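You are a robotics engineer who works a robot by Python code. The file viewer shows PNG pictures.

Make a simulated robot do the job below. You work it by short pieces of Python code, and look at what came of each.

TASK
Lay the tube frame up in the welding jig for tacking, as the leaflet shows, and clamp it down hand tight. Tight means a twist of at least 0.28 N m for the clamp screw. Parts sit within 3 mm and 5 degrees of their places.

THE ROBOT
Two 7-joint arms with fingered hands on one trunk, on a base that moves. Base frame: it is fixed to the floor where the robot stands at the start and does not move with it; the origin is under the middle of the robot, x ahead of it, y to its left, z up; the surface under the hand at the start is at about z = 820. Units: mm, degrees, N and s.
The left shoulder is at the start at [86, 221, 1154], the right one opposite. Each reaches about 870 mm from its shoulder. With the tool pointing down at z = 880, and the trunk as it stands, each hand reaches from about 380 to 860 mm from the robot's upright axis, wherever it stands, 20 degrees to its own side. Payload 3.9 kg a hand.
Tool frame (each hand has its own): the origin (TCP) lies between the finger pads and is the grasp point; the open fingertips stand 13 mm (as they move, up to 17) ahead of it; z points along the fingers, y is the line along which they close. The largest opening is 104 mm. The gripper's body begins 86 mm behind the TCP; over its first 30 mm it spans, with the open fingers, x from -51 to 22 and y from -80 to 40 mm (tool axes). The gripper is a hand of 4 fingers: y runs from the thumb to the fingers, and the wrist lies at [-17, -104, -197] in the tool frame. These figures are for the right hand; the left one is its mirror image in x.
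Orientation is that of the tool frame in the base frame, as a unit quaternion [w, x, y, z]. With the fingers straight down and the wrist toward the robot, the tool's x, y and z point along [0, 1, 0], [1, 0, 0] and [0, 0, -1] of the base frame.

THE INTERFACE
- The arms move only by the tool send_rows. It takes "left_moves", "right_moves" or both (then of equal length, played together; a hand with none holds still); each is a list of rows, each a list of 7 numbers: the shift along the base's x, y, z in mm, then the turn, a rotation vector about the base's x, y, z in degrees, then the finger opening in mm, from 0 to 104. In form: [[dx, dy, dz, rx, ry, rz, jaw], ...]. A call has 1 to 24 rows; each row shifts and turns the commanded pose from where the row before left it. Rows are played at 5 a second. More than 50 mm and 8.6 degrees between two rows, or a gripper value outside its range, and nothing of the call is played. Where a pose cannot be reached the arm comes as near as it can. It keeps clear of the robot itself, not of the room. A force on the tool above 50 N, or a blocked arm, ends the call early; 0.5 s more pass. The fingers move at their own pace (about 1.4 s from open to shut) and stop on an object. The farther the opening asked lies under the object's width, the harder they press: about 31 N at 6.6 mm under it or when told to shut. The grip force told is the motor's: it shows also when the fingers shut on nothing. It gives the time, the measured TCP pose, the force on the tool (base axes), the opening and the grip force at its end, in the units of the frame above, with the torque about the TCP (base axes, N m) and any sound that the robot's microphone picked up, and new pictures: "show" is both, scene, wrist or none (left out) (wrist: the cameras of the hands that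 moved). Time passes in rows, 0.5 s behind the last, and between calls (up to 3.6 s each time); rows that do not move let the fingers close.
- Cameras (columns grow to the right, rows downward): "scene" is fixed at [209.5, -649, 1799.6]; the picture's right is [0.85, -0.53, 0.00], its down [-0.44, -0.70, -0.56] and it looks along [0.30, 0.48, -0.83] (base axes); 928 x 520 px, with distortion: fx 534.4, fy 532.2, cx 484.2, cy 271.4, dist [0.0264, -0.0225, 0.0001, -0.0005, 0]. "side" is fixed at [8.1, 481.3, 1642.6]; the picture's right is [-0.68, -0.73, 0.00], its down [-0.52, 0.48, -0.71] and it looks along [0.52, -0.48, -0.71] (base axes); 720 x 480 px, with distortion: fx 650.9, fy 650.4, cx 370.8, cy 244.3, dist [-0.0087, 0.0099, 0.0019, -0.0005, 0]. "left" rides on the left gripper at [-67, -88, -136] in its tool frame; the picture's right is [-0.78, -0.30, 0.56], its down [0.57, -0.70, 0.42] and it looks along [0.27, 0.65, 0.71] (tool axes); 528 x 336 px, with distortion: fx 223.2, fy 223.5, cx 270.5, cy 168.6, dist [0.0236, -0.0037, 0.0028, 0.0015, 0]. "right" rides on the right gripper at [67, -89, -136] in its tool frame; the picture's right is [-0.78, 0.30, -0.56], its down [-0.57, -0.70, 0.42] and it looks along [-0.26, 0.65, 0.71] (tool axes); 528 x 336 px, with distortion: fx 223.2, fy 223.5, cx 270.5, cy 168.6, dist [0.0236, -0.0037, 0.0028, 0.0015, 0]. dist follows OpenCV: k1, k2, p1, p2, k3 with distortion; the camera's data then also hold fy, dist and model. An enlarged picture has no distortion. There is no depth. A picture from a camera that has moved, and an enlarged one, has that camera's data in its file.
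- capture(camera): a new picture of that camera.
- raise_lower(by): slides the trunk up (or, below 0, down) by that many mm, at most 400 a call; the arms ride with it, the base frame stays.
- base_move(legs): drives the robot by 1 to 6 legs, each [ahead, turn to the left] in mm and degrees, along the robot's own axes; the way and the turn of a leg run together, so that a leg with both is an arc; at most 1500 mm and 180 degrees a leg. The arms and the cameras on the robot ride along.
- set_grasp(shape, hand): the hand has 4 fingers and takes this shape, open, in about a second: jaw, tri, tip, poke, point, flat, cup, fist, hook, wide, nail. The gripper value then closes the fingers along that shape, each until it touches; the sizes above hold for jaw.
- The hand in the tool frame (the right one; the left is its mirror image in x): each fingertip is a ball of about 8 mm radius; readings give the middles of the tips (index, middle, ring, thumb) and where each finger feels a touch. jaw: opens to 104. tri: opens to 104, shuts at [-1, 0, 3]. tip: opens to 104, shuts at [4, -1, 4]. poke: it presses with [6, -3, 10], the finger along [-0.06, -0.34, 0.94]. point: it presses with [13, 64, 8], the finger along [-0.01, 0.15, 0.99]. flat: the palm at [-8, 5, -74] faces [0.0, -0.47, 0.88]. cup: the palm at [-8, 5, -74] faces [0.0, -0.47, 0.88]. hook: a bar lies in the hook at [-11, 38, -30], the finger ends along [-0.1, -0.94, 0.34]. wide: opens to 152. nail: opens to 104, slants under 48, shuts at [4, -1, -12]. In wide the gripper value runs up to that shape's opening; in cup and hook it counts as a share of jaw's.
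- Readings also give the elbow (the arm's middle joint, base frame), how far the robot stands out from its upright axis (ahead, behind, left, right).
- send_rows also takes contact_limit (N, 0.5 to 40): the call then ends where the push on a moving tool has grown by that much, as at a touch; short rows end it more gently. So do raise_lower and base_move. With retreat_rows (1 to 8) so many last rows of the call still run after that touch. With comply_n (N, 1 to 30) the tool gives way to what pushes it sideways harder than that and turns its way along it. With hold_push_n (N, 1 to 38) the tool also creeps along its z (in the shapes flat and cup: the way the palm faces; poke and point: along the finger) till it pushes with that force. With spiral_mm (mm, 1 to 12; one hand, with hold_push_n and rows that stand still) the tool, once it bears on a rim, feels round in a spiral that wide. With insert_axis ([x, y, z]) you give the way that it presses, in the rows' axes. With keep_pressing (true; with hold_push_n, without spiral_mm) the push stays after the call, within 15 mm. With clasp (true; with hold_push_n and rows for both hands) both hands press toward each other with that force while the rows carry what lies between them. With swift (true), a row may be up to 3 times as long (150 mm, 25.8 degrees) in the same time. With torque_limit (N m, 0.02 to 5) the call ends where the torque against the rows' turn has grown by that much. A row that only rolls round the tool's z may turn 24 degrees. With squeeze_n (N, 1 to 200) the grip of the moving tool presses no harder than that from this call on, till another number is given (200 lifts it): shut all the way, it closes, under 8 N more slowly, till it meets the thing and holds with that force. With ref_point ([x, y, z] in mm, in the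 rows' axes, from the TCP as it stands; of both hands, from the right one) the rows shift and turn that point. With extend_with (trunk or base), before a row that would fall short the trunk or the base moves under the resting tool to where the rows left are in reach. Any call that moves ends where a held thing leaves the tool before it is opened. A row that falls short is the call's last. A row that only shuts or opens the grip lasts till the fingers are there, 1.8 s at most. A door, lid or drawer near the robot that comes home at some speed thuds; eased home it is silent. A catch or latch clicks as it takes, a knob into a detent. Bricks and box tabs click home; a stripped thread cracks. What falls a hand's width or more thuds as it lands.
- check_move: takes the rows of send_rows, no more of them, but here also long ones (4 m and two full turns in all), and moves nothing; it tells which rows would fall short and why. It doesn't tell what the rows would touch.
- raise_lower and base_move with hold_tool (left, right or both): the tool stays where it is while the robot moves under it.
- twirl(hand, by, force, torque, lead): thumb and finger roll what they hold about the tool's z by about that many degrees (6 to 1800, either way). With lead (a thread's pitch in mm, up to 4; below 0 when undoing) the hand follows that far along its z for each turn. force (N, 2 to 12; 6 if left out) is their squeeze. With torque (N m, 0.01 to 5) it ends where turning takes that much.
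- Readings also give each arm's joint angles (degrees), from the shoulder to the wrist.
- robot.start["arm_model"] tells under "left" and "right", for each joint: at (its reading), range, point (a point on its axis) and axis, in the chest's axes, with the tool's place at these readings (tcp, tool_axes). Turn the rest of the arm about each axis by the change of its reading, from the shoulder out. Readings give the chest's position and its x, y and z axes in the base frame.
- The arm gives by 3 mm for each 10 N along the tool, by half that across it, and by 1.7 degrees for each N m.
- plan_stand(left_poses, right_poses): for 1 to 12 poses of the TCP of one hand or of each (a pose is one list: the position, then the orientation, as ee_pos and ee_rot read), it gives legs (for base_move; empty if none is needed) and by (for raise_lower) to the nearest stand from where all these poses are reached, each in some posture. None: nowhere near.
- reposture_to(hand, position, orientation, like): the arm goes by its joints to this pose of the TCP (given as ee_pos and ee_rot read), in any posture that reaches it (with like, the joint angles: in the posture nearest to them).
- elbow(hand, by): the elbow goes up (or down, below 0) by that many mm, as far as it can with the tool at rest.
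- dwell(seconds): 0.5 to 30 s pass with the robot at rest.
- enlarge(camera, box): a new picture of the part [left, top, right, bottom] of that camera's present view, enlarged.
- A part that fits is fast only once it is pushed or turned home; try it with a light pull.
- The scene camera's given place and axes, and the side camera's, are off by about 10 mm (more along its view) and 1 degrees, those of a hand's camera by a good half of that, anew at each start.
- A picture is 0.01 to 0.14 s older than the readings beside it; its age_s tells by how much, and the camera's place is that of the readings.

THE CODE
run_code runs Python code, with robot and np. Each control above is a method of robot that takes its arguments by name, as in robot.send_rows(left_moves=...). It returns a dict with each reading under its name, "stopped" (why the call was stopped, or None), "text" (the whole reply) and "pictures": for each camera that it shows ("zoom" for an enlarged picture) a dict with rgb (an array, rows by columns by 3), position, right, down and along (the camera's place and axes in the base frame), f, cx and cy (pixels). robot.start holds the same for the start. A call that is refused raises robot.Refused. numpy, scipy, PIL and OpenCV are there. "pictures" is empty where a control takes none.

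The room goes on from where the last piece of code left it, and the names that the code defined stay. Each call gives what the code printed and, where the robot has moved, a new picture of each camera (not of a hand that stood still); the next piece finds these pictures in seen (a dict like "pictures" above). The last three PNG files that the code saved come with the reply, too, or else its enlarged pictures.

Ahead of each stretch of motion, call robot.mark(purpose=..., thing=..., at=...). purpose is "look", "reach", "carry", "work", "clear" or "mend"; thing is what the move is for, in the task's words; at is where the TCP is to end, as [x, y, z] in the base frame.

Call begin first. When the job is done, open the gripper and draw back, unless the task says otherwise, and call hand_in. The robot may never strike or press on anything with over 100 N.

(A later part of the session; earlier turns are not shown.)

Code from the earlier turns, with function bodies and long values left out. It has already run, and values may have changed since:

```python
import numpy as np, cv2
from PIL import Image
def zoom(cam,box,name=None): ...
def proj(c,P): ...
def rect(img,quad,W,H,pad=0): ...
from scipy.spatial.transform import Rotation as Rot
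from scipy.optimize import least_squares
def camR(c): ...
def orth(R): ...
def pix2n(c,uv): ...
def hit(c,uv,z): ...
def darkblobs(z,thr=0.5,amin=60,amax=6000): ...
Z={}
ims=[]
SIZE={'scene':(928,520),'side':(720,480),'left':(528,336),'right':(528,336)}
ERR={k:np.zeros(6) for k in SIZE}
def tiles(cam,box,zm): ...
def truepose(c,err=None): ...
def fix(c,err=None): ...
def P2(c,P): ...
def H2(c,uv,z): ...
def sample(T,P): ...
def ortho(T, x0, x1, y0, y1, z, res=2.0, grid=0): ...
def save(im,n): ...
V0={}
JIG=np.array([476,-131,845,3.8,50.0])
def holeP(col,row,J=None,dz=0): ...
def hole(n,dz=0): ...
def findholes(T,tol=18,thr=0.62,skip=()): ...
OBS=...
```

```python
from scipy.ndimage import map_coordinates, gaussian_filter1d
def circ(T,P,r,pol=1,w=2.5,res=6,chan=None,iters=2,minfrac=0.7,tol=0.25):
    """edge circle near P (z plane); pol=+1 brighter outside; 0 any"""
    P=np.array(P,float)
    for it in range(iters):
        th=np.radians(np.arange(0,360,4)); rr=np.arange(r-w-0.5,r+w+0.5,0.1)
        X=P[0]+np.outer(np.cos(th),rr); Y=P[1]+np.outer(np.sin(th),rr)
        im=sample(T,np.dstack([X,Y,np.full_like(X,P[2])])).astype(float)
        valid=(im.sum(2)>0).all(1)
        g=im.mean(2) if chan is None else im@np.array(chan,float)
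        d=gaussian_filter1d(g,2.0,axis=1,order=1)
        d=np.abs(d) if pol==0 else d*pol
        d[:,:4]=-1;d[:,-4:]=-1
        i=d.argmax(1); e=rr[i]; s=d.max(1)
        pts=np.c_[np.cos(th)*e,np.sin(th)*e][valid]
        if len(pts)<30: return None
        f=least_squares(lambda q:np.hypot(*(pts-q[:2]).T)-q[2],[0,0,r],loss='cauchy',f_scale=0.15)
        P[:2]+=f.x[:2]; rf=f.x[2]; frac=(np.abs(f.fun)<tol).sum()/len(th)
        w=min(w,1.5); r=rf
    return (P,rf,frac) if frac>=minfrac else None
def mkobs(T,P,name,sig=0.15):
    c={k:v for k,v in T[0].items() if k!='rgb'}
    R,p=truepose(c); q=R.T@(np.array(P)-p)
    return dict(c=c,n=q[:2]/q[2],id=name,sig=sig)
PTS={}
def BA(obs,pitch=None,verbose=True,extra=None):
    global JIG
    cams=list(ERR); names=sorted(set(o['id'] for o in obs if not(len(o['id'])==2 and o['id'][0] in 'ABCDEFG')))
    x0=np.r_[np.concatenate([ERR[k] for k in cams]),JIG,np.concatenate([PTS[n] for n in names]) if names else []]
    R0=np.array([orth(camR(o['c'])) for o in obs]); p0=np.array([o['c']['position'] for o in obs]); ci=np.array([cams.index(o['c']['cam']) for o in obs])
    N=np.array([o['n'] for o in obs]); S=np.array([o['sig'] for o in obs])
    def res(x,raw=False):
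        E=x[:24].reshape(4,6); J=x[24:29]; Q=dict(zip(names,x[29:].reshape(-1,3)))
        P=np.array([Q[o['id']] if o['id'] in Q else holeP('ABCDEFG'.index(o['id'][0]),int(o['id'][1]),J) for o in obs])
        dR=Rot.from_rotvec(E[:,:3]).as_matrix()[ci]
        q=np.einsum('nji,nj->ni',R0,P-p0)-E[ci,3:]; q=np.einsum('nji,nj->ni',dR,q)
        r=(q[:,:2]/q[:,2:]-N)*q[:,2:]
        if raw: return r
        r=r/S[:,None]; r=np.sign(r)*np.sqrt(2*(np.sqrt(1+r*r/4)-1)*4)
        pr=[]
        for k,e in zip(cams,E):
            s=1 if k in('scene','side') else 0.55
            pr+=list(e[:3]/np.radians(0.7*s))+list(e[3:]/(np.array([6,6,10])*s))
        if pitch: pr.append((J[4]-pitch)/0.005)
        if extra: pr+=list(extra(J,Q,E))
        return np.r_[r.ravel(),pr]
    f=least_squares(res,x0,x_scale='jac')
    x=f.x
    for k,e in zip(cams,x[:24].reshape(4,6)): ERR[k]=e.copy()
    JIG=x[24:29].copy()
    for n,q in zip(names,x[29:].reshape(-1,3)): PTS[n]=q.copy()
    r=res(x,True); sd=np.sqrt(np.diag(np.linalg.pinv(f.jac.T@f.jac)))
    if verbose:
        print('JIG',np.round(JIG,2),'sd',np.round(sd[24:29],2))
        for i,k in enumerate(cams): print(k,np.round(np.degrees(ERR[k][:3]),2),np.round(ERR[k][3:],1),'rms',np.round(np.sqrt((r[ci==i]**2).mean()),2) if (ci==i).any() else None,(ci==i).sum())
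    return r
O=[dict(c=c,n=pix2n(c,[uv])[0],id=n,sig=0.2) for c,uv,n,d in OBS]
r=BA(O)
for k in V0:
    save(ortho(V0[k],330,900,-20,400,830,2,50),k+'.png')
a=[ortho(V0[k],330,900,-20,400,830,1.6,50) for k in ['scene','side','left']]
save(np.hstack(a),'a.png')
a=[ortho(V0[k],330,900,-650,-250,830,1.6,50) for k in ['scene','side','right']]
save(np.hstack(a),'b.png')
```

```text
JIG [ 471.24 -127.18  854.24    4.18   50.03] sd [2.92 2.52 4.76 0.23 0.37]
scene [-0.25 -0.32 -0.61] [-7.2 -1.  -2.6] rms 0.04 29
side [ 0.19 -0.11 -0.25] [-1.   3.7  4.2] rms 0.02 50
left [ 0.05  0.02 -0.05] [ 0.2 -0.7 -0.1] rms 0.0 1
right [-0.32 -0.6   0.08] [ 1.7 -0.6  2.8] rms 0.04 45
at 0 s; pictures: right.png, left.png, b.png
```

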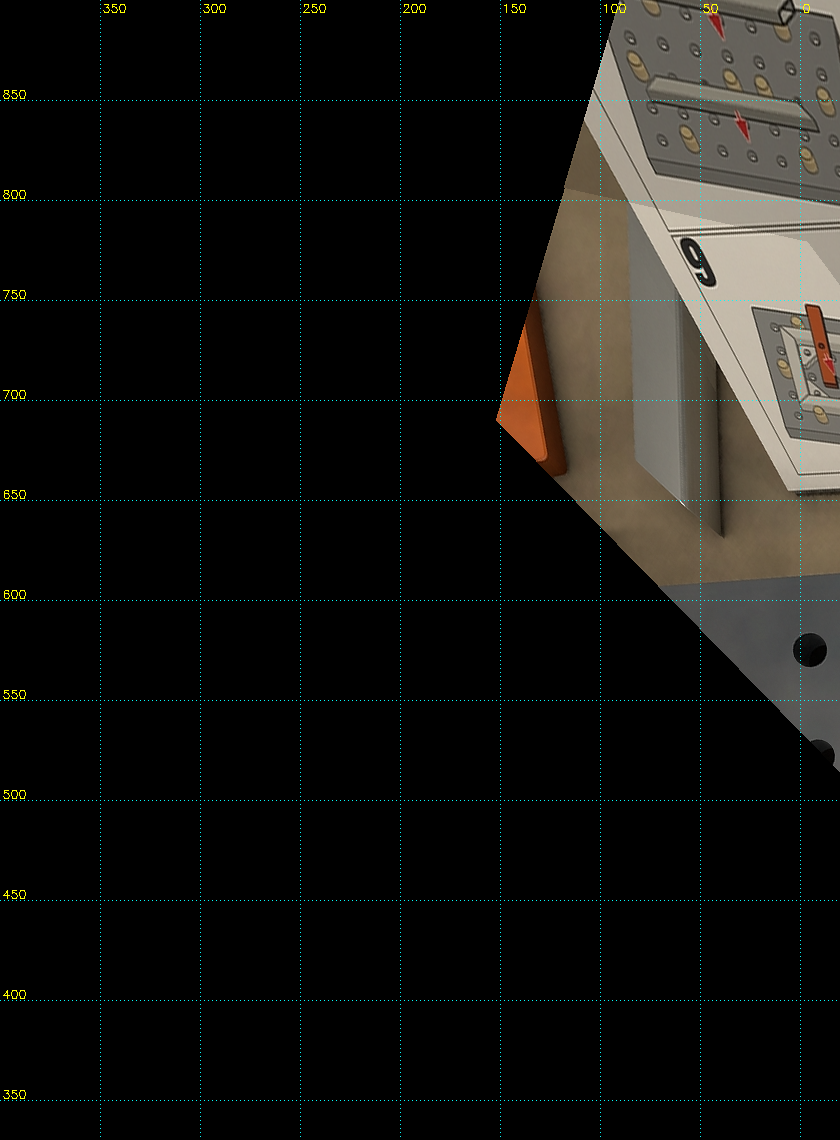

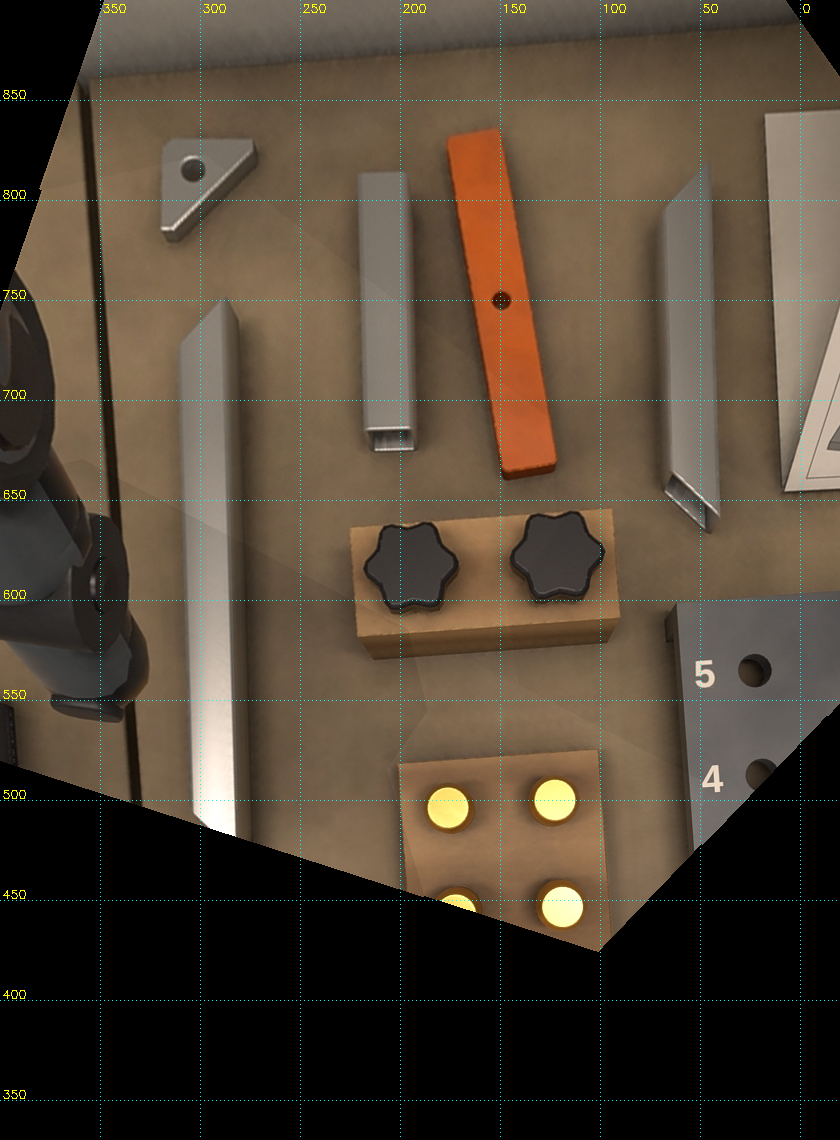

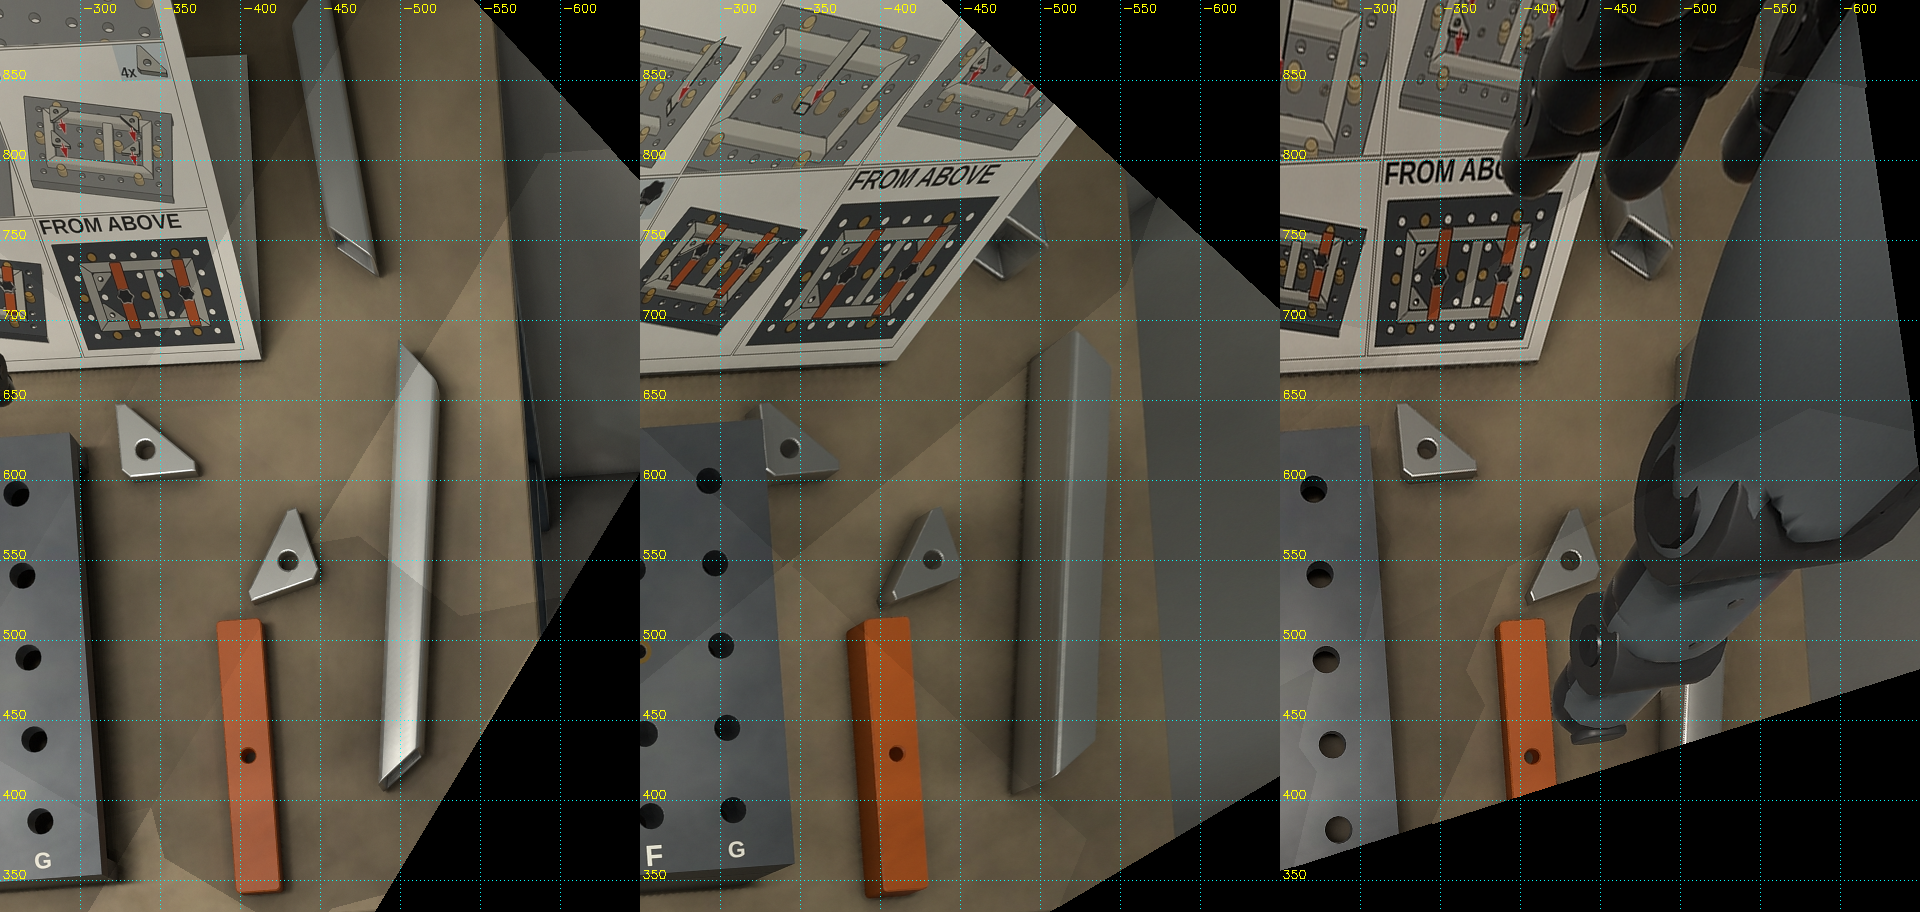

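```python
a=[ortho(V0[k],330,900,-20,400,832,1.5,50) for k in ['scene','side','left']]
save(np.hstack(a),'a.png')
a=[ortho(V0[k],320,540,80,300,870,2.8,20) for k in ['scene','side','left']]
save(np.hstack(a),'b.png')
```

```text
at 0 s; pictures: a.png, b.png
```

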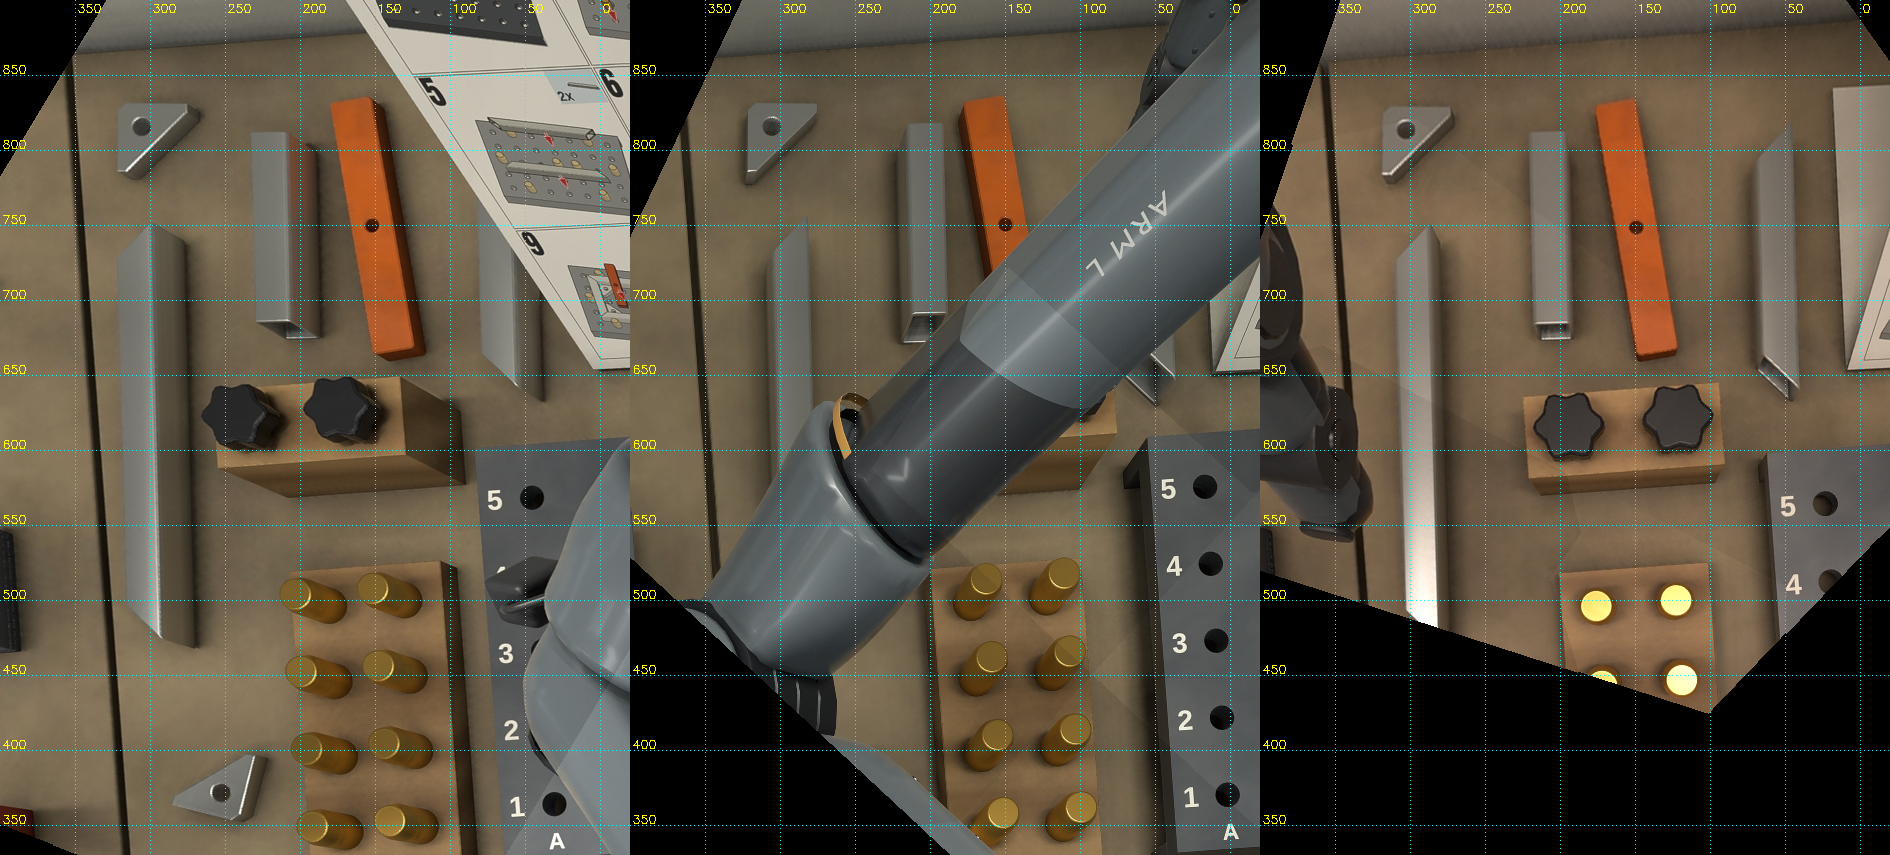

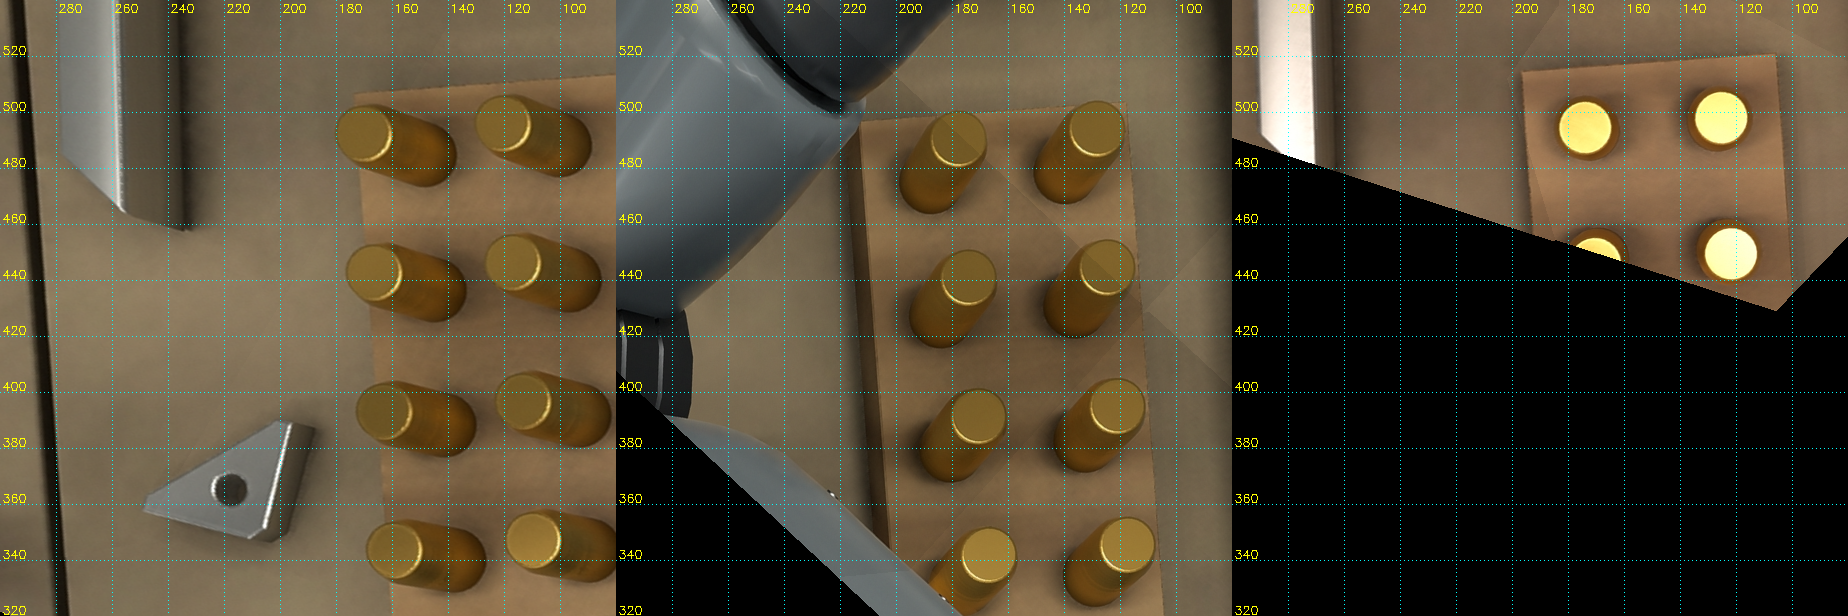

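```python
guess={'pa1':[343,115,864],'pa2':[393,118.5,864],'pa3':[443,122,864],'pa4':[497,126,864],
'pb1':[340,165,864],'pb2':[390,168.5,864],'pb3':[440,172,864],'pb4':[493,175,864]}
for i in range(4):
    guess['pa%d'%(i+1)]=[347.5+49.9*i,115+3.6*i,864]; guess['pb%d'%(i+1)]=[344+49.9*i,164.5+3.6*i,864]
rad={k:9.3 for k in guess}
guess.update(gl_far=[815,306,832],gl_near=[372,252,832],gr_far=[619,-341,830],gr_near=[550,-430,830],sl=[750,151,832],sr=[428,-406,832])
rad.update(gl_far=6,gl_near=6,gr_far=6,gr_near=6,sl=4.5,sr=4.5)
O=[]
for k in V0:
    for ci,cn in enumerate('ABCDEFG'):
        for r_ in range(1,6):
            n=cn+str(r_)
            if n in('C3','F3'): continue
            c=circ(V0[k],hole(n),7.9,1,minfrac=0.85)
            if c and abs(c[1]-7.8)<0.6: O.append(mkobs(V0[k],c[0],n,0.1))
    for n,g in guess.items():
        c=circ(V0[k],g,rad[n],0,w=2.8,minfrac=0.45,iters=3)
        if c:
            print(k,n,np.round(c[0],1),round(c[1],2),round(c[2],2))
            if abs(c[1]-rad[n])<1: O.append(mkobs(V0[k],c[0],n,0.3 if n[0]=='p' else 0.2)); PTS.setdefault(n,np.array(g,float))
def ex(J,Q,E):
    zs=np.array([Q[n][2] for n in Q if n[0]=='p'])
    gz=np.array([Q[n][2] for n in Q if n[0]=='g'])
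    sz=np.array([Q[n][2] for n in Q if n in('sl','sr')])
    return list((zs-zs.mean())/0.05)+list((gz-gz.mean())/0.05)+list((sz-sz.mean())/0.05)
r=BA(O,50,extra=ex)
for n in PTS: print(n,np.round(PTS[n],1))
```

```text
scene pa1 [348.  114.5 864. ] 9.68 0.84
scene pa2 [397.8 118.1 864. ] 9.72 0.59
scene pa3 [447.8 121.7 864. ] 9.75 0.68
scene pa4 [497.8 125.3 864. ] 9.71 0.52
scene pb1 [344.6 164.7 864. ] 10.11 0.79
scene pb2 [394.5 168.3 864. ] 10.17 0.81
scene pb3 [444.4 172.  864. ] 10.11 0.78
scene pb4 [494.4 175.7 864. ] 10.18 0.82
scene gl_far [815.7 305.8 832. ] 6.01 0.96
scene gl_near [371.8 252.9 832. ] 6.02 0.93
scene gr_far [ 619.2 -340.5  830. ] 6.11 1.0
scene gr_near [ 549.9 -429.8  830. ] 6.19 0.76
scene sl [750.  152.1 832. ] 4.51 0.96
scene sr [ 427.7 -405.1  832. ] 5.26 0.72
side pa1 [348.1 114.7 864. ] 9.58 0.82
side pa2 [398.3 118.  864. ] 9.91 0.62
side pa3 [448.3 121.8 864. ] 9.96 0.66
side pa4 [498.2 125.4 864. ] 10.01 0.69
side pb1 [344.5 164.6 864. ] 9.52 0.8
side pb2 [394.7 168.  864. ] 9.26 0.72
side pb3 [445.  171.6 864. ] 9.64 0.63
side pb4 [494.9 175.2 864. ] 9.71 0.6
side gl_far [815.9 305.7 832. ] 6.12 0.9
side gr_far [ 619.8 -343.2  830. ] 6.02 0.93
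side gr_near [ 550.4 -432.6  830. ] 6.03 0.87
side sl [750.5 150.1 832. ] 4.56 0.94
side sr [ 427.9 -407.5  832. ] 4.51 0.96
right gr_far [ 619.4 -341.6  830. ] 6.13 1.0
right gr_near [ 549.8 -431.1  830. ] 6.14 0.98
right sr [ 427.2 -406.2  832. ] 4.78 0.73
left pa3 [449.1 121.5 864. ] 9.32 1.0
left pa4 [498.4 125.  864. ] 9.36 1.0
left pb4 [494.9 174.3 864. ] 9.33 1.0
left gl_far [813.5 302.9 832. ] 5.9 0.97
left sl [748.6 149.5 832. ] 4.59 1.0
JIG [ 471.03 -127.4   853.24    4.16   50.  ] sd [2.63 2.26 2.75 0.2  0.  ]
scene [-0.24 -0.34 -0.57] [-6.9  0.1 -1.2] rms 0.08 22
side [ 0.21 -0.1  -0.24] [-0.8  4.8  5.8] rms 0.06 42
left [-0.08 -0.11  0.04] [-0.4 -2.  -2.7] rms 0.07 6
right [-0.38 -0.52  0.03] [ 0.6 -0.4  3.4] rms 0.04 12
pa1 [347.9 114.3 863.2]
pa2 [397.9 117.8 863.2]
pa3 [447.9 121.5 863.2]
pa4 [497.7 125.1 863.2]
pb1 [344.4 164.3 863.2]
pb2 [394.4 167.8 863.2]
pb3 [444.5 171.4 863.2]
pb4 [494.2 175.  863.2]
gl_far [815.4 305.1 831. ]
gl_near [371.8 252.6 831. ]
gr_far [ 617.9 -341.3  831. ]
gr_near [ 548.8 -430.4  831. ]
sl [748.7 150.3 832.7]
sr [ 426.9 -405.6  832.7]
at 0 s; pictures: none, as the robot has not moved
```

```python
# leaflet plane
def tri(obs):
    A=np.zeros((3,3));b=np.zeros(3)
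    for c,uv in obs:
        c=fix(c); n=pix2n(c,[uv])[0]; d=camR(c)@np.r_[n,1]; d/=np.linalg.norm(d); M=np.eye(3)-np.outer(d,d); A+=M; b+=M@c['position']
    return np.linalg.solve(A,b)
S0={k:dict(v,cam=k) for k,v in robot.start['pictures'].items()}
TR=tri([(S0['scene'],[731,249]),(S0['side'],[418,5]),(S0['right'],[368,78])])
BR=tri([(S0['scene'],[628,361]),(S0['side'],[466,149]),(S0['right'],[268,193])])
BL=tri([(S0['scene'],[505,224]),(S0['side'],[316,251]),(S0['right'],[73,71]),(S0['left'],[447,155])])
print(TR,BR,BL,BL+TR-BR)
V0['scene']+=tiles('scene',[500,105,740,365],6)
V0['side']+=tiles('side',[290,0,470,255],6)
V0['right']+=tiles('right',[70,0,370,195],5)
V0['left']+=tiles('left',[350,0,528,160],5)
def leaf(T,u0,u1,v0,v1,W):
    H=int(W*(v1-v0)*np.linalg.norm(TR-BR)/((u1-u0)*np.linalg.norm(BR-BL)))
    U,V=np.meshgrid(np.linspace(u0,u1,W),np.linspace(v1,v0,H))
    return sample(T,BL+U[...,None]*(BR-BL)+V[...,None]*(TR-BR))
save(leaf(V0['scene'],0,1,0,1,1900),'a.png');save(leaf(V0['right'],0,1,0,1,1900),'b.png');save(leaf(V0['side'],0,1,0,1,1900),'c.png')
```

```text
[ 826.62586574 -404.38038729 1087.74386853] [ 677.05111528 -411.6981814   825.10889681] [656.54195304   6.16277741 827.33335445] [ 806.1167035    13.48057153 1089.96832617]
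at 0 s; pictures: a.png, b.png, c.png
```

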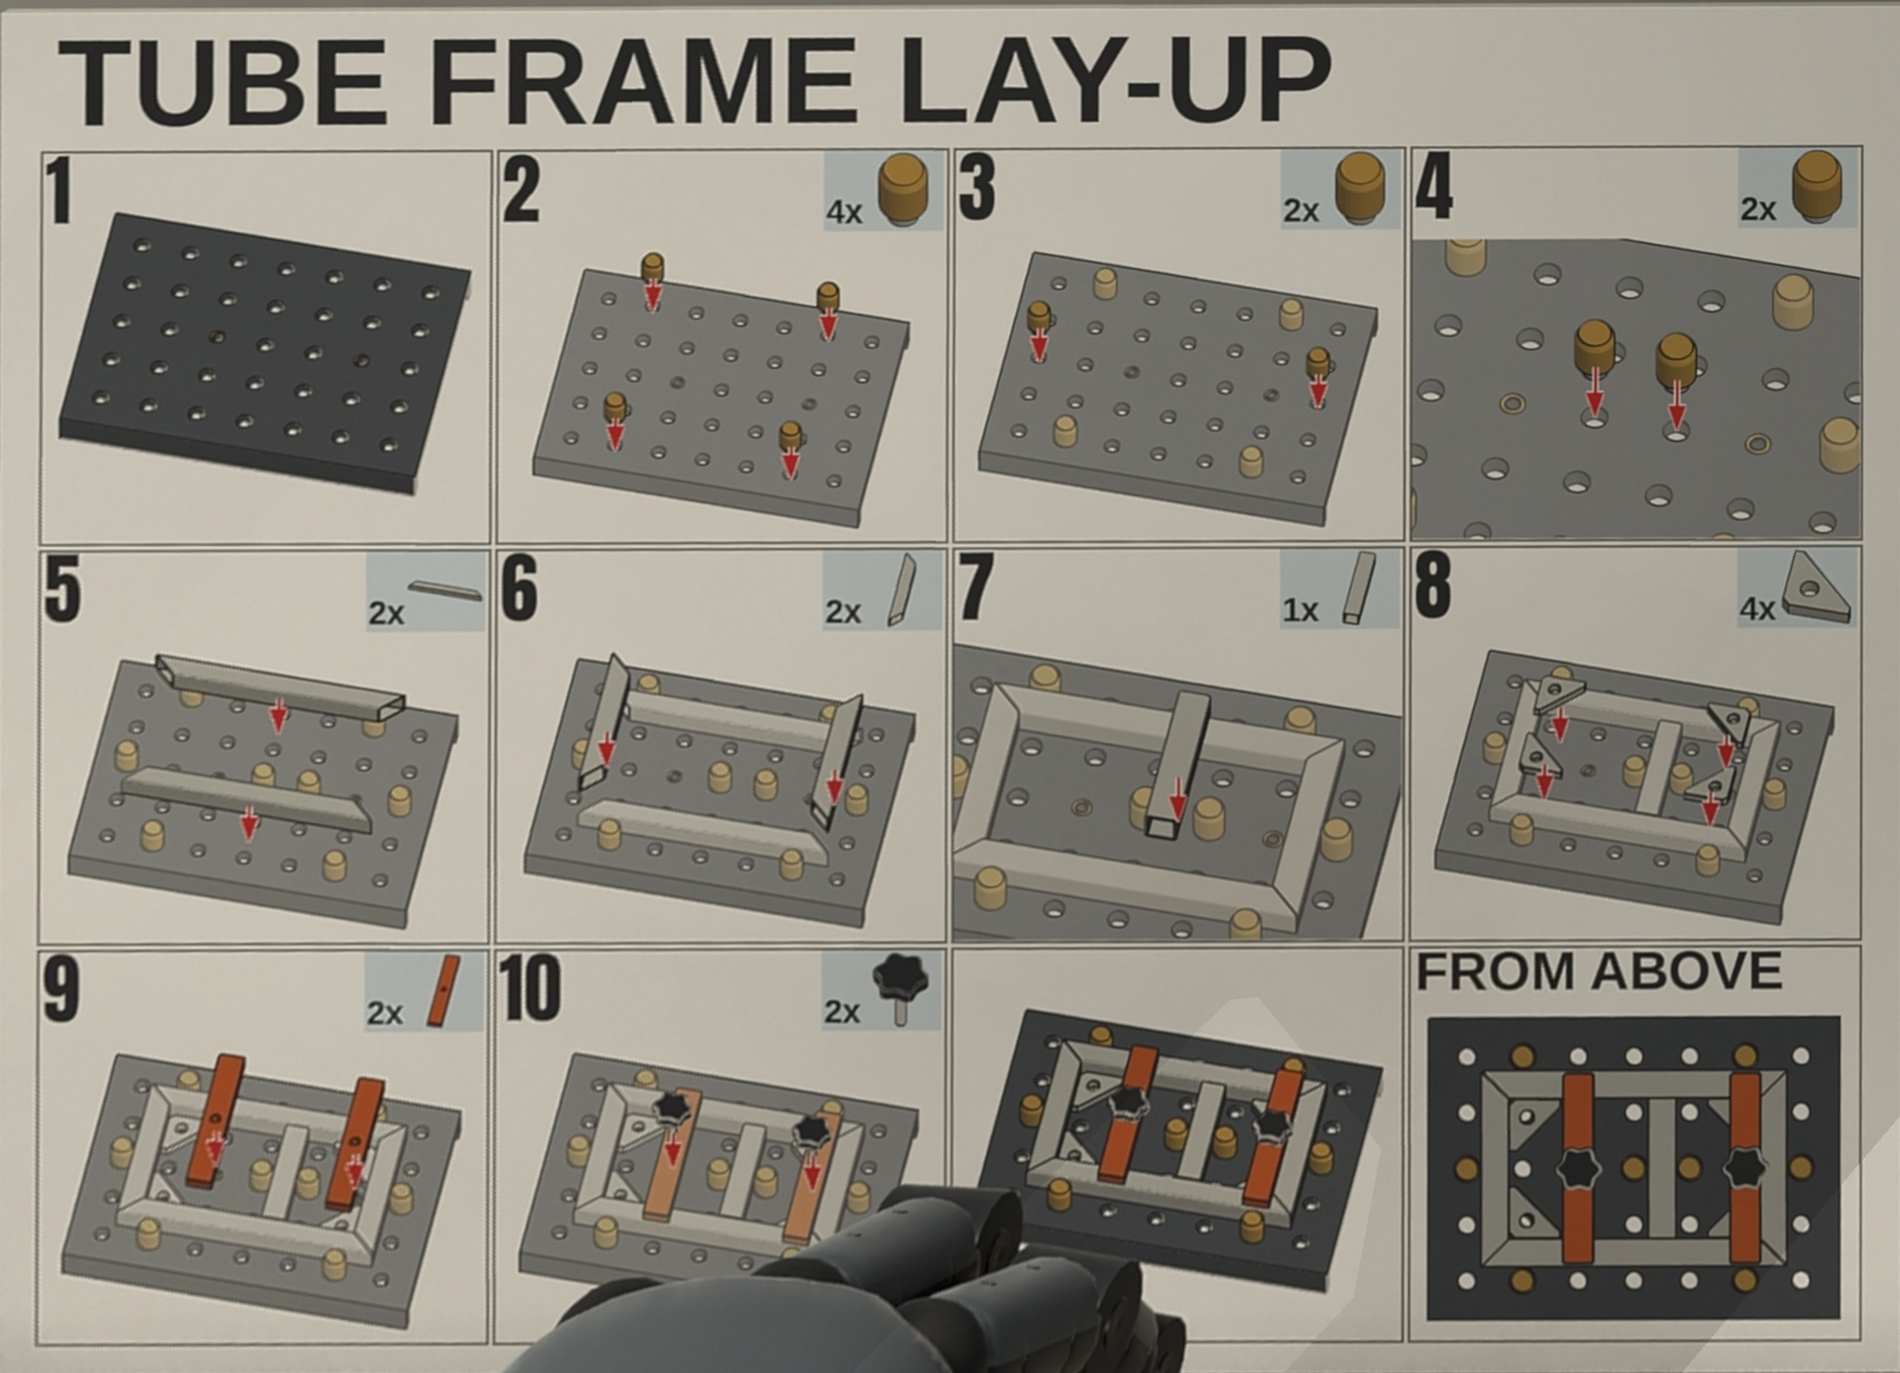

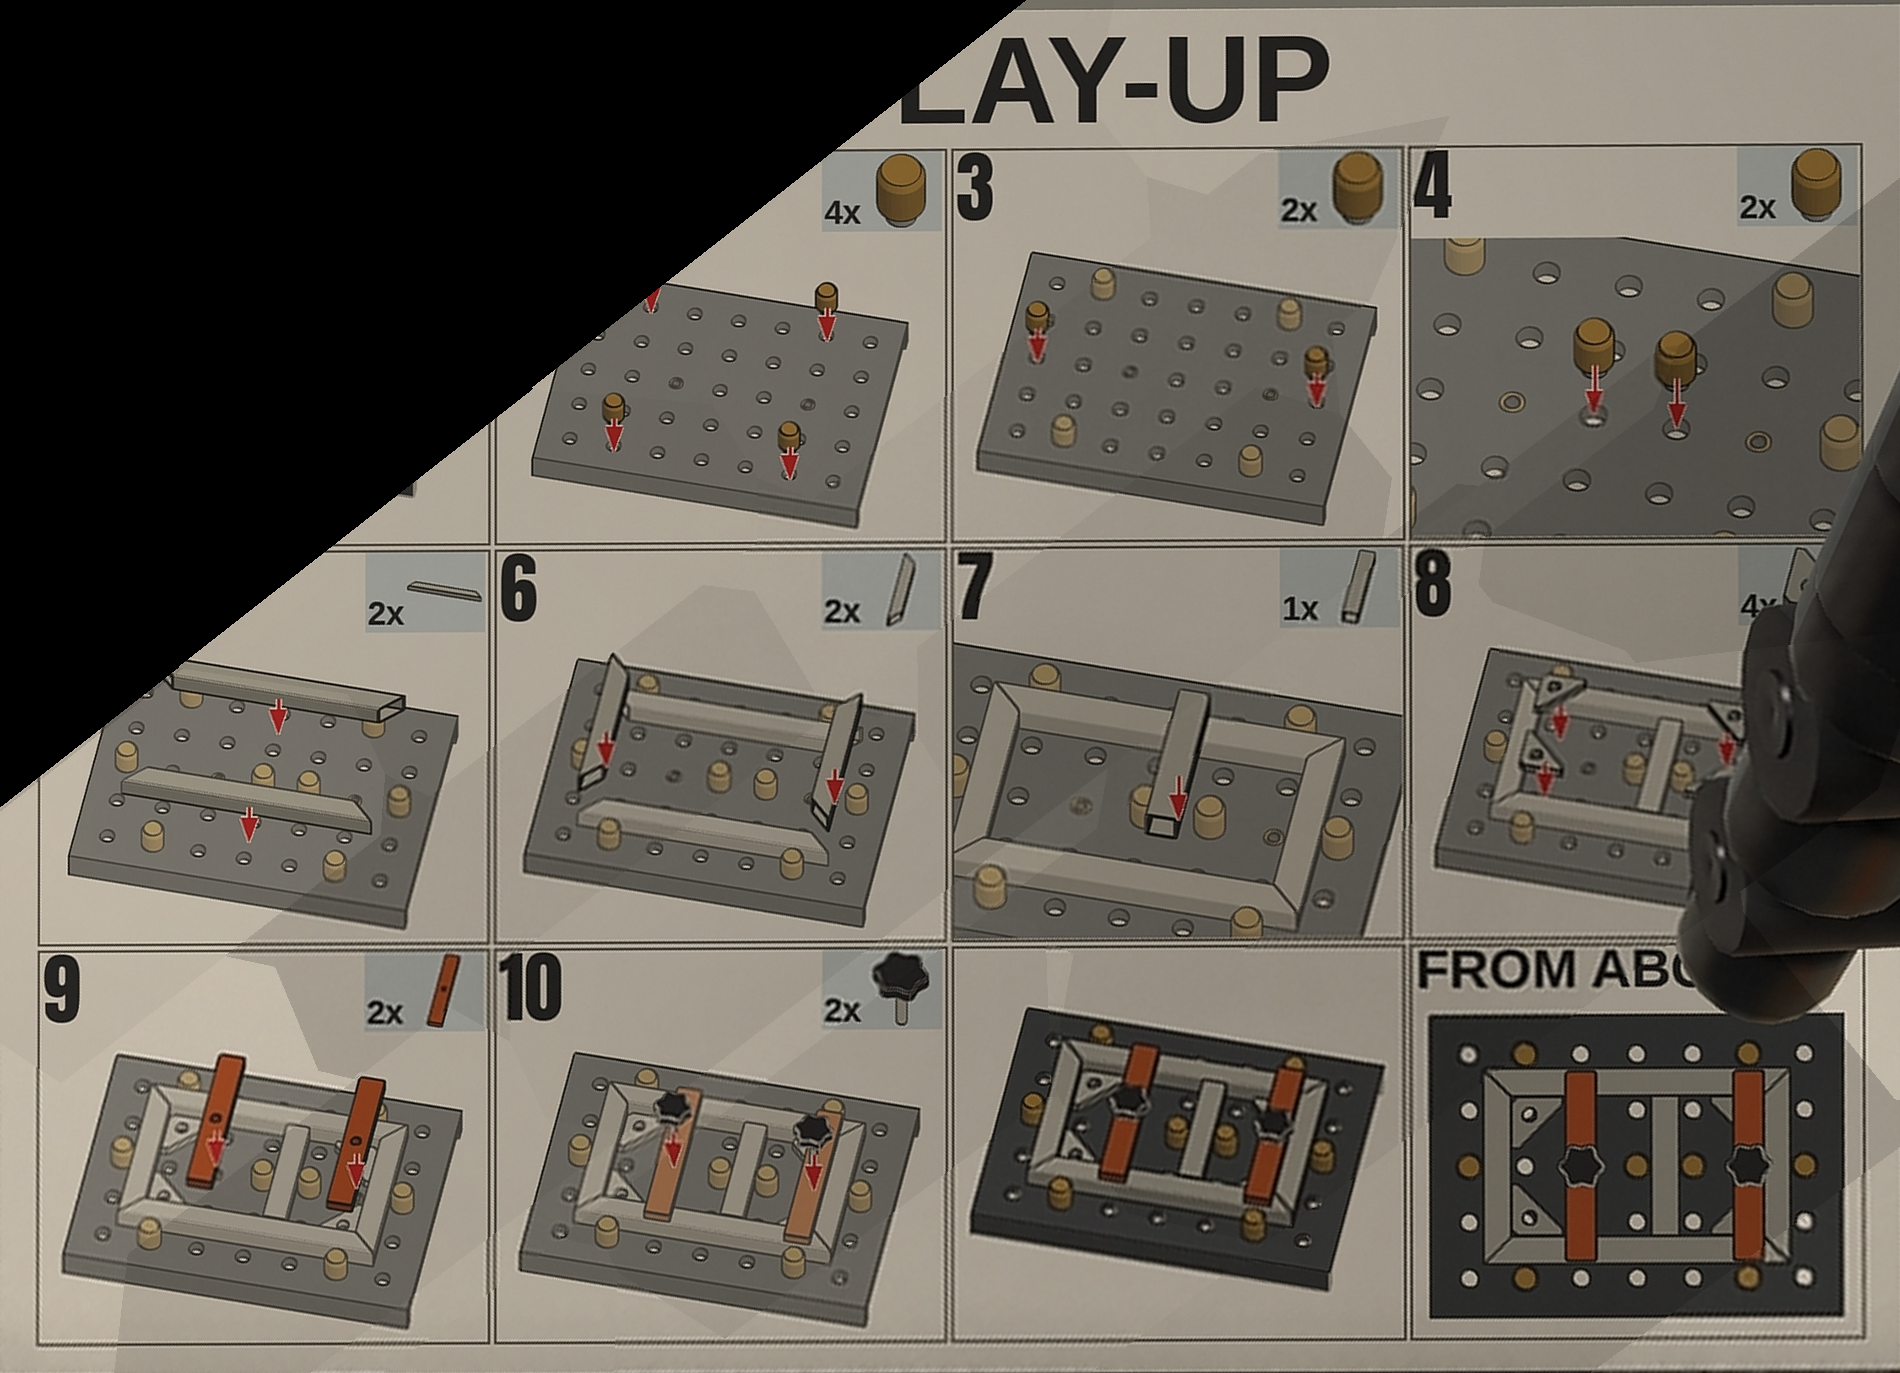

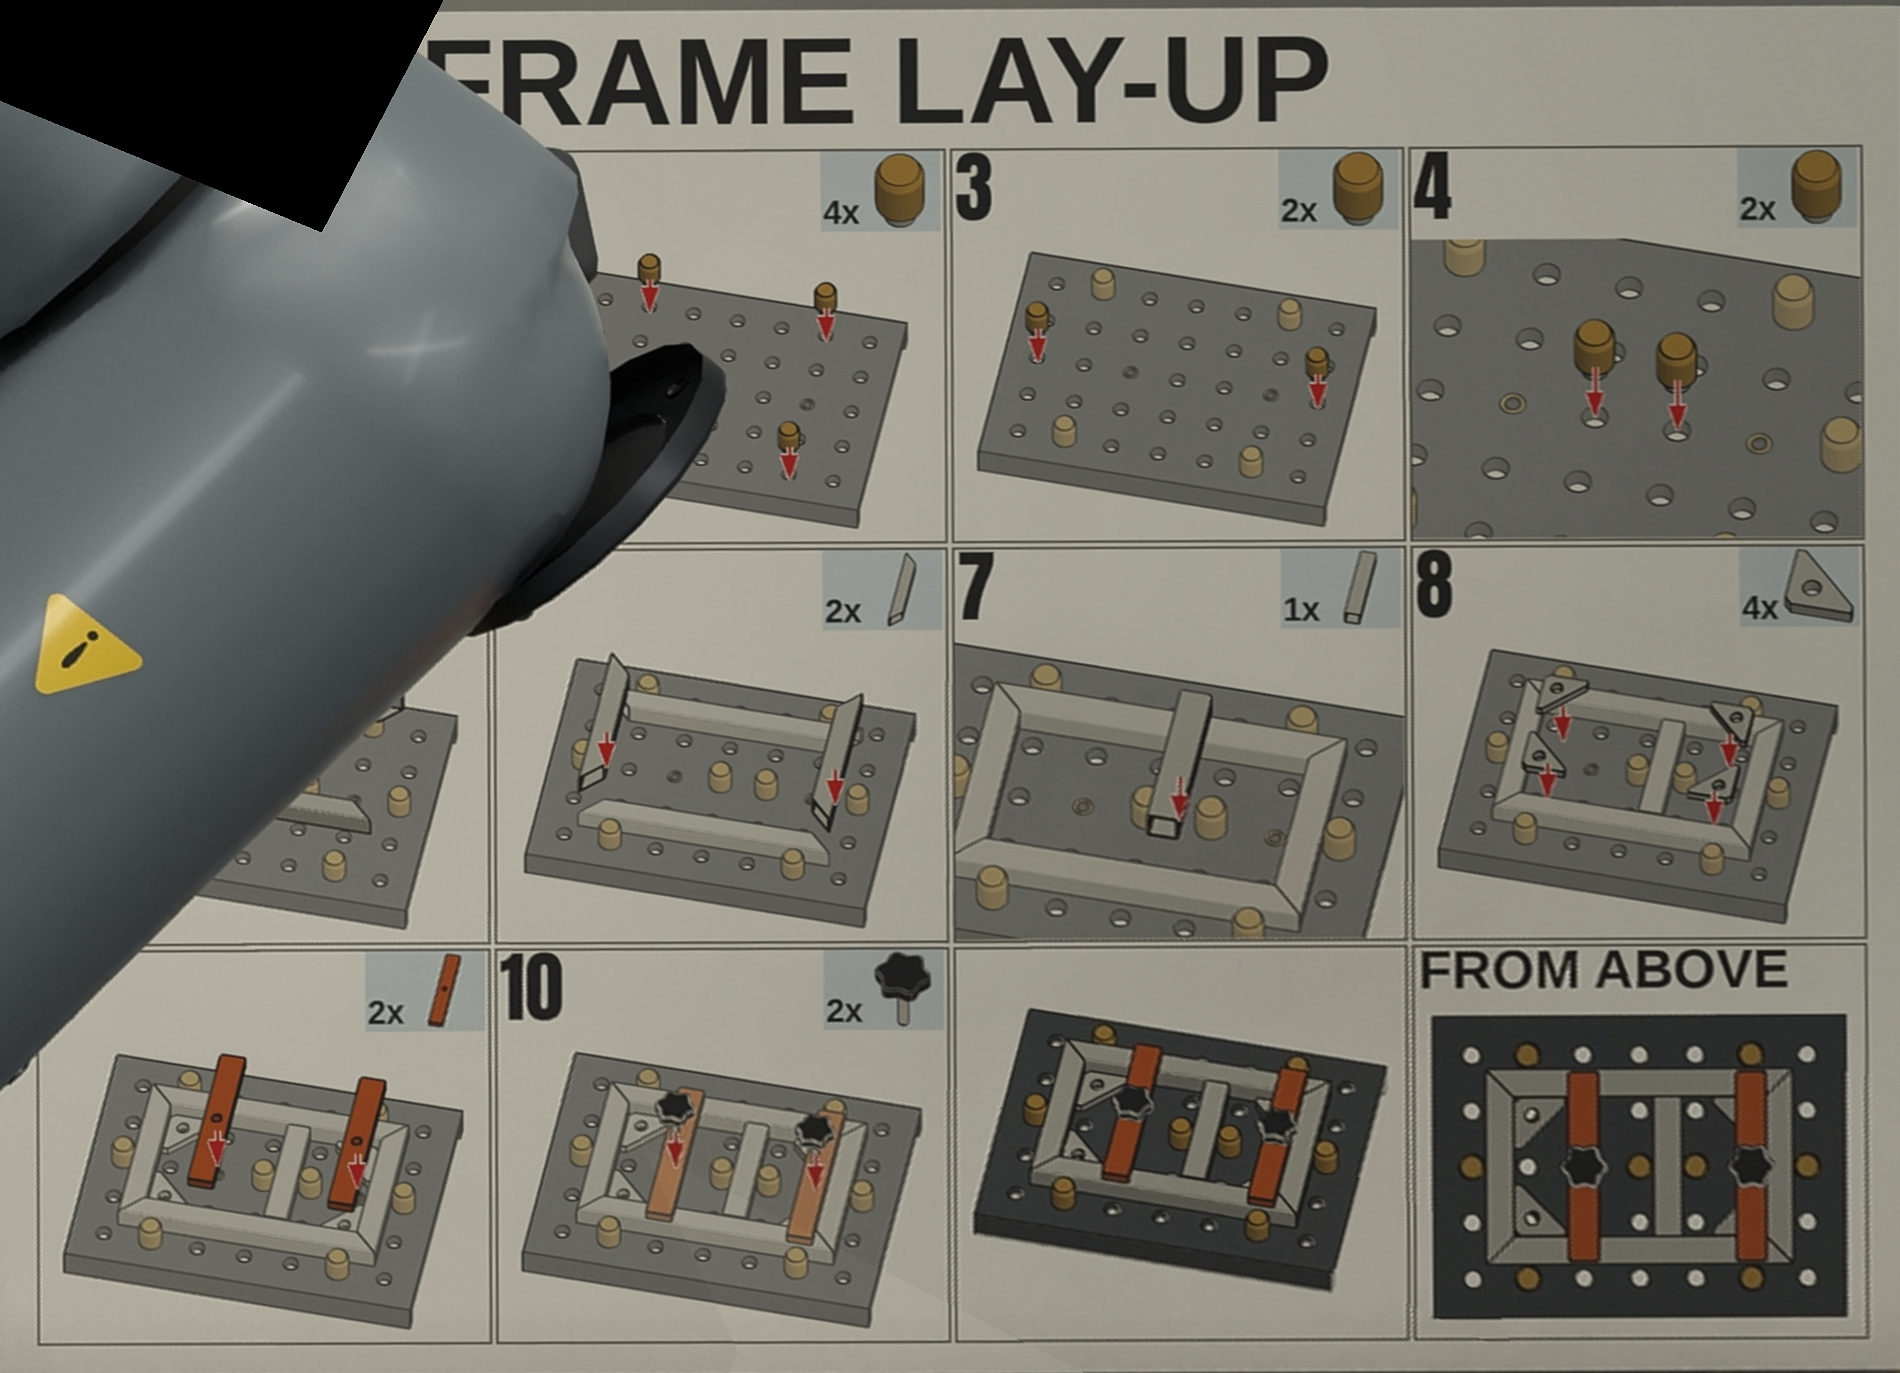

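```python
AM=robot.start['arm_model']
R0=np.array([[0,1,0],[1,0,0],[0,0,-1.]]).T
def Rz(a): return Rot.from_euler('z',a,degrees=True).as_matrix()
def Rx(a): return Rot.from_euler('x',a,degrees=True).as_matrix()
def Ry(a): return Rot.from_euler('y',a,degrees=True).as_matrix()
def ori(yaw,pitch=0,roll=0): return Rz(yaw)@R0@Rx(pitch)@Ry(roll)
def q2R(q): return Rot.from_quat([q[1],q[2],q[3],q[0]]).as_matrix()
def R2q(R):
    q=Rot.from_matrix(R).as_quat(); return [q[3],q[0],q[1],q[2]]
def rodr(a,t):
    K=np.array([[0,-a[2],a[1]],[a[2],0,-a[0]],[-a[1],a[0],0]]); return np.eye(3)+np.sin(t)*K+(1-np.cos(t))*K@K
CH=np.array([0,0,1147.])
def fk(h,q,full=False):
    m=AM[h]; R=np.eye(3); t=np.zeros(3); pts=[];axs=[]
    for i in range(7):
        a=np.array(m['axis'][i]);a=a/np.linalg.norm(a); p=np.array(m['point'][i])
        pts.append(R@p+t+CH); axs.append(R@a)
        Ri=rodr(a,np.radians(q[i]-m['at'][i])); t=t+R@(p-Ri@p); R=R@Ri
    P=R@np.array(m['tcp'])+t+CH; Rt=R@orth(np.array(m['tool_axes']).T)
    return (P,Rt,np.array(pts),np.array(axs)) if full else (P,Rt)
def ik(h,P,R,q0,n=60):
    rg=np.array(AM[h]['range']); q=np.array(q0,float)
    for it in range(n):
        p,Rt,pts,axs=fk(h,q,True)
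        e=np.r_[(P-p)/200,Rot.from_matrix(R@Rt.T).as_rotvec()]
        if np.linalg.norm(e)<1e-3 and it>12: break
        J=np.vstack([np.cross(axs,p-pts).T/200,axs.T])
        u=(q-rg.mean(1))/(rg[:,1]-rg[:,0])*2
        w=1/(1+20*u**8); Ji=(w[:,None]*J.T)@np.linalg.inv((J*w)@J.T+1e-4*np.eye(6))
        dq=Ji@e+(np.eye(7)-Ji@J)@(-0.15*u**5)*(it<n-15)
        dq*=min(1,0.35/np.abs(dq).max()); q=np.clip(q+np.degrees(dq),rg[:,0],rg[:,1])
    p,Rt=fk(h,q)
    return q,np.linalg.norm(P-p)+200*np.linalg.norm(Rot.from_matrix(R@Rt.T).as_rotvec()),np.min(np.minimum(q-rg[:,0],rg[:,1]-q))
rng=np.random.default_rng(0)
def ikall(h,P,R,k=8):
    rg=np.array(AM[h]['range']); out=[]
    for i in range(k):
        q0=AM[h]['at'] if i==0 else rg[:,0]+(rg[:,1]-rg[:,0])*(0.15+0.7*rng.random(7))
        q,e,m=ik(h,np.array(P,float),R,q0)
        if e<2: out.append((m,q))
    return sorted(out,key=lambda t:-t[0])
def JP(u,v,dz=0):
    a=np.radians(JIG[3]); return np.array([JIG[0]+u*np.cos(a)-v*np.sin(a),JIG[1]+u*np.sin(a)+v*np.cos(a),JIG[2]+dz])
import time; t0=time.time()
for h,name,P in [('left','pa1',[348,114,855]),('left','B1',hole('B1',18)),('left','F1',hole('F1',18)),('left','G3',hole('G3',18)),('left','longL',[605,293,835]),('left','shortL',[725,55,835]),('left','A',JP(0,125,14)),('right','longR',[545,-505,835]),('right','shortR',[810,-460,835]),('right','G',JP(0,-125,14)),('right','A',JP(0,125,14))]:
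    s=''
    for yaw in range(-180,180,30):
        o=ikall(h,P,ori(yaw),4); s+=' %d:%s'%(yaw,'%d'%o[0][0] if o else '-')
    print(h,name,s)
print(time.time()-t0)
```

```text
left pa1  -180:35 -150:30 -120:8 -90:16 -60:9 -30:- 0:0 30:8 60:5 90:23 120:24 150:-
left B1  -180:22 -150:31 -120:37 -90:9 -60:15 -30:13 0:18 30:24 60:8 90:1 120:22 150:-
left F1  -180:- -150:27 -120:32 -90:26 -60:37 -30:27 0:24 30:15 60:4 90:- 120:- 150:-
left G3  -180:- -150:- -120:15 -90:21 -60:22 -30:26 0:17 30:4 60:- 90:- 120:- 150:-
left longL  -180:5 -150:8 -120:22 -90:41 -60:64 -30:37 0:34 30:32 60:24 90:27 120:7 150:11
left shortL  -180:- -150:- -120:- -90:- -60:51 -30:57 0:57 30:29 60:22 90:- 120:- 150:-
left A  -180:21 -150:27 -120:33 -90:26 -60:18 -30:16 0:15 30:18 60:7 90:20 120:19 150:18
right longR  -180:1 -150:9 -120:18 -90:24 -60:46 -30:37 0:40 30:54 60:40 90:24 120:- 150:-
right shortR  -180:- -150:- -120:- -90:- -60:- -30:- 0:- 30:- 60:- 90:- 120:- 150:-
right G  -180:18 -150:- -120:23 -90:6 -60:22 -30:6 0:19 30:10 60:36 90:46 120:37 150:24
right A  -180:23 -150:18 -120:19 -90:21 -60:22 -30:17 0:26 30:25 60:19 90:29 120:37 150:36
5.1719419956207275
at 0 s; pictures: none, as the robot has not moved
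```

```python
z=zoom('scene',[230,300,600,520],'a.png')
z=zoom('side',[440,220,720,420],'b.png')
z1=zoom('side',[485,10,635,120]);z2=zoom('side',[130,110,280,220]);z3=zoom('scene',[320,0,474,95])
save(np.vstack([np.hstack([z1['rgb'],z2['rgb']]),np.pad(z3['rgb'],((0,0),(0,1440-928),(0,0)))]),'c.png')
for h in ['left','right']:
    p=np.array(AM[h]['point']); print(np.linalg.norm(p[3]-p[1]),np.linalg.norm(p[5]-p[3]),np.linalg.norm(p[5]-p[1]))
```

```text
290.651217097056 351.38135977880216 413.9328085571377
290.6861881823765 352.85951878899346 333.2340018665562
at 0 s; pictures: a.png, b.png, c.png
```

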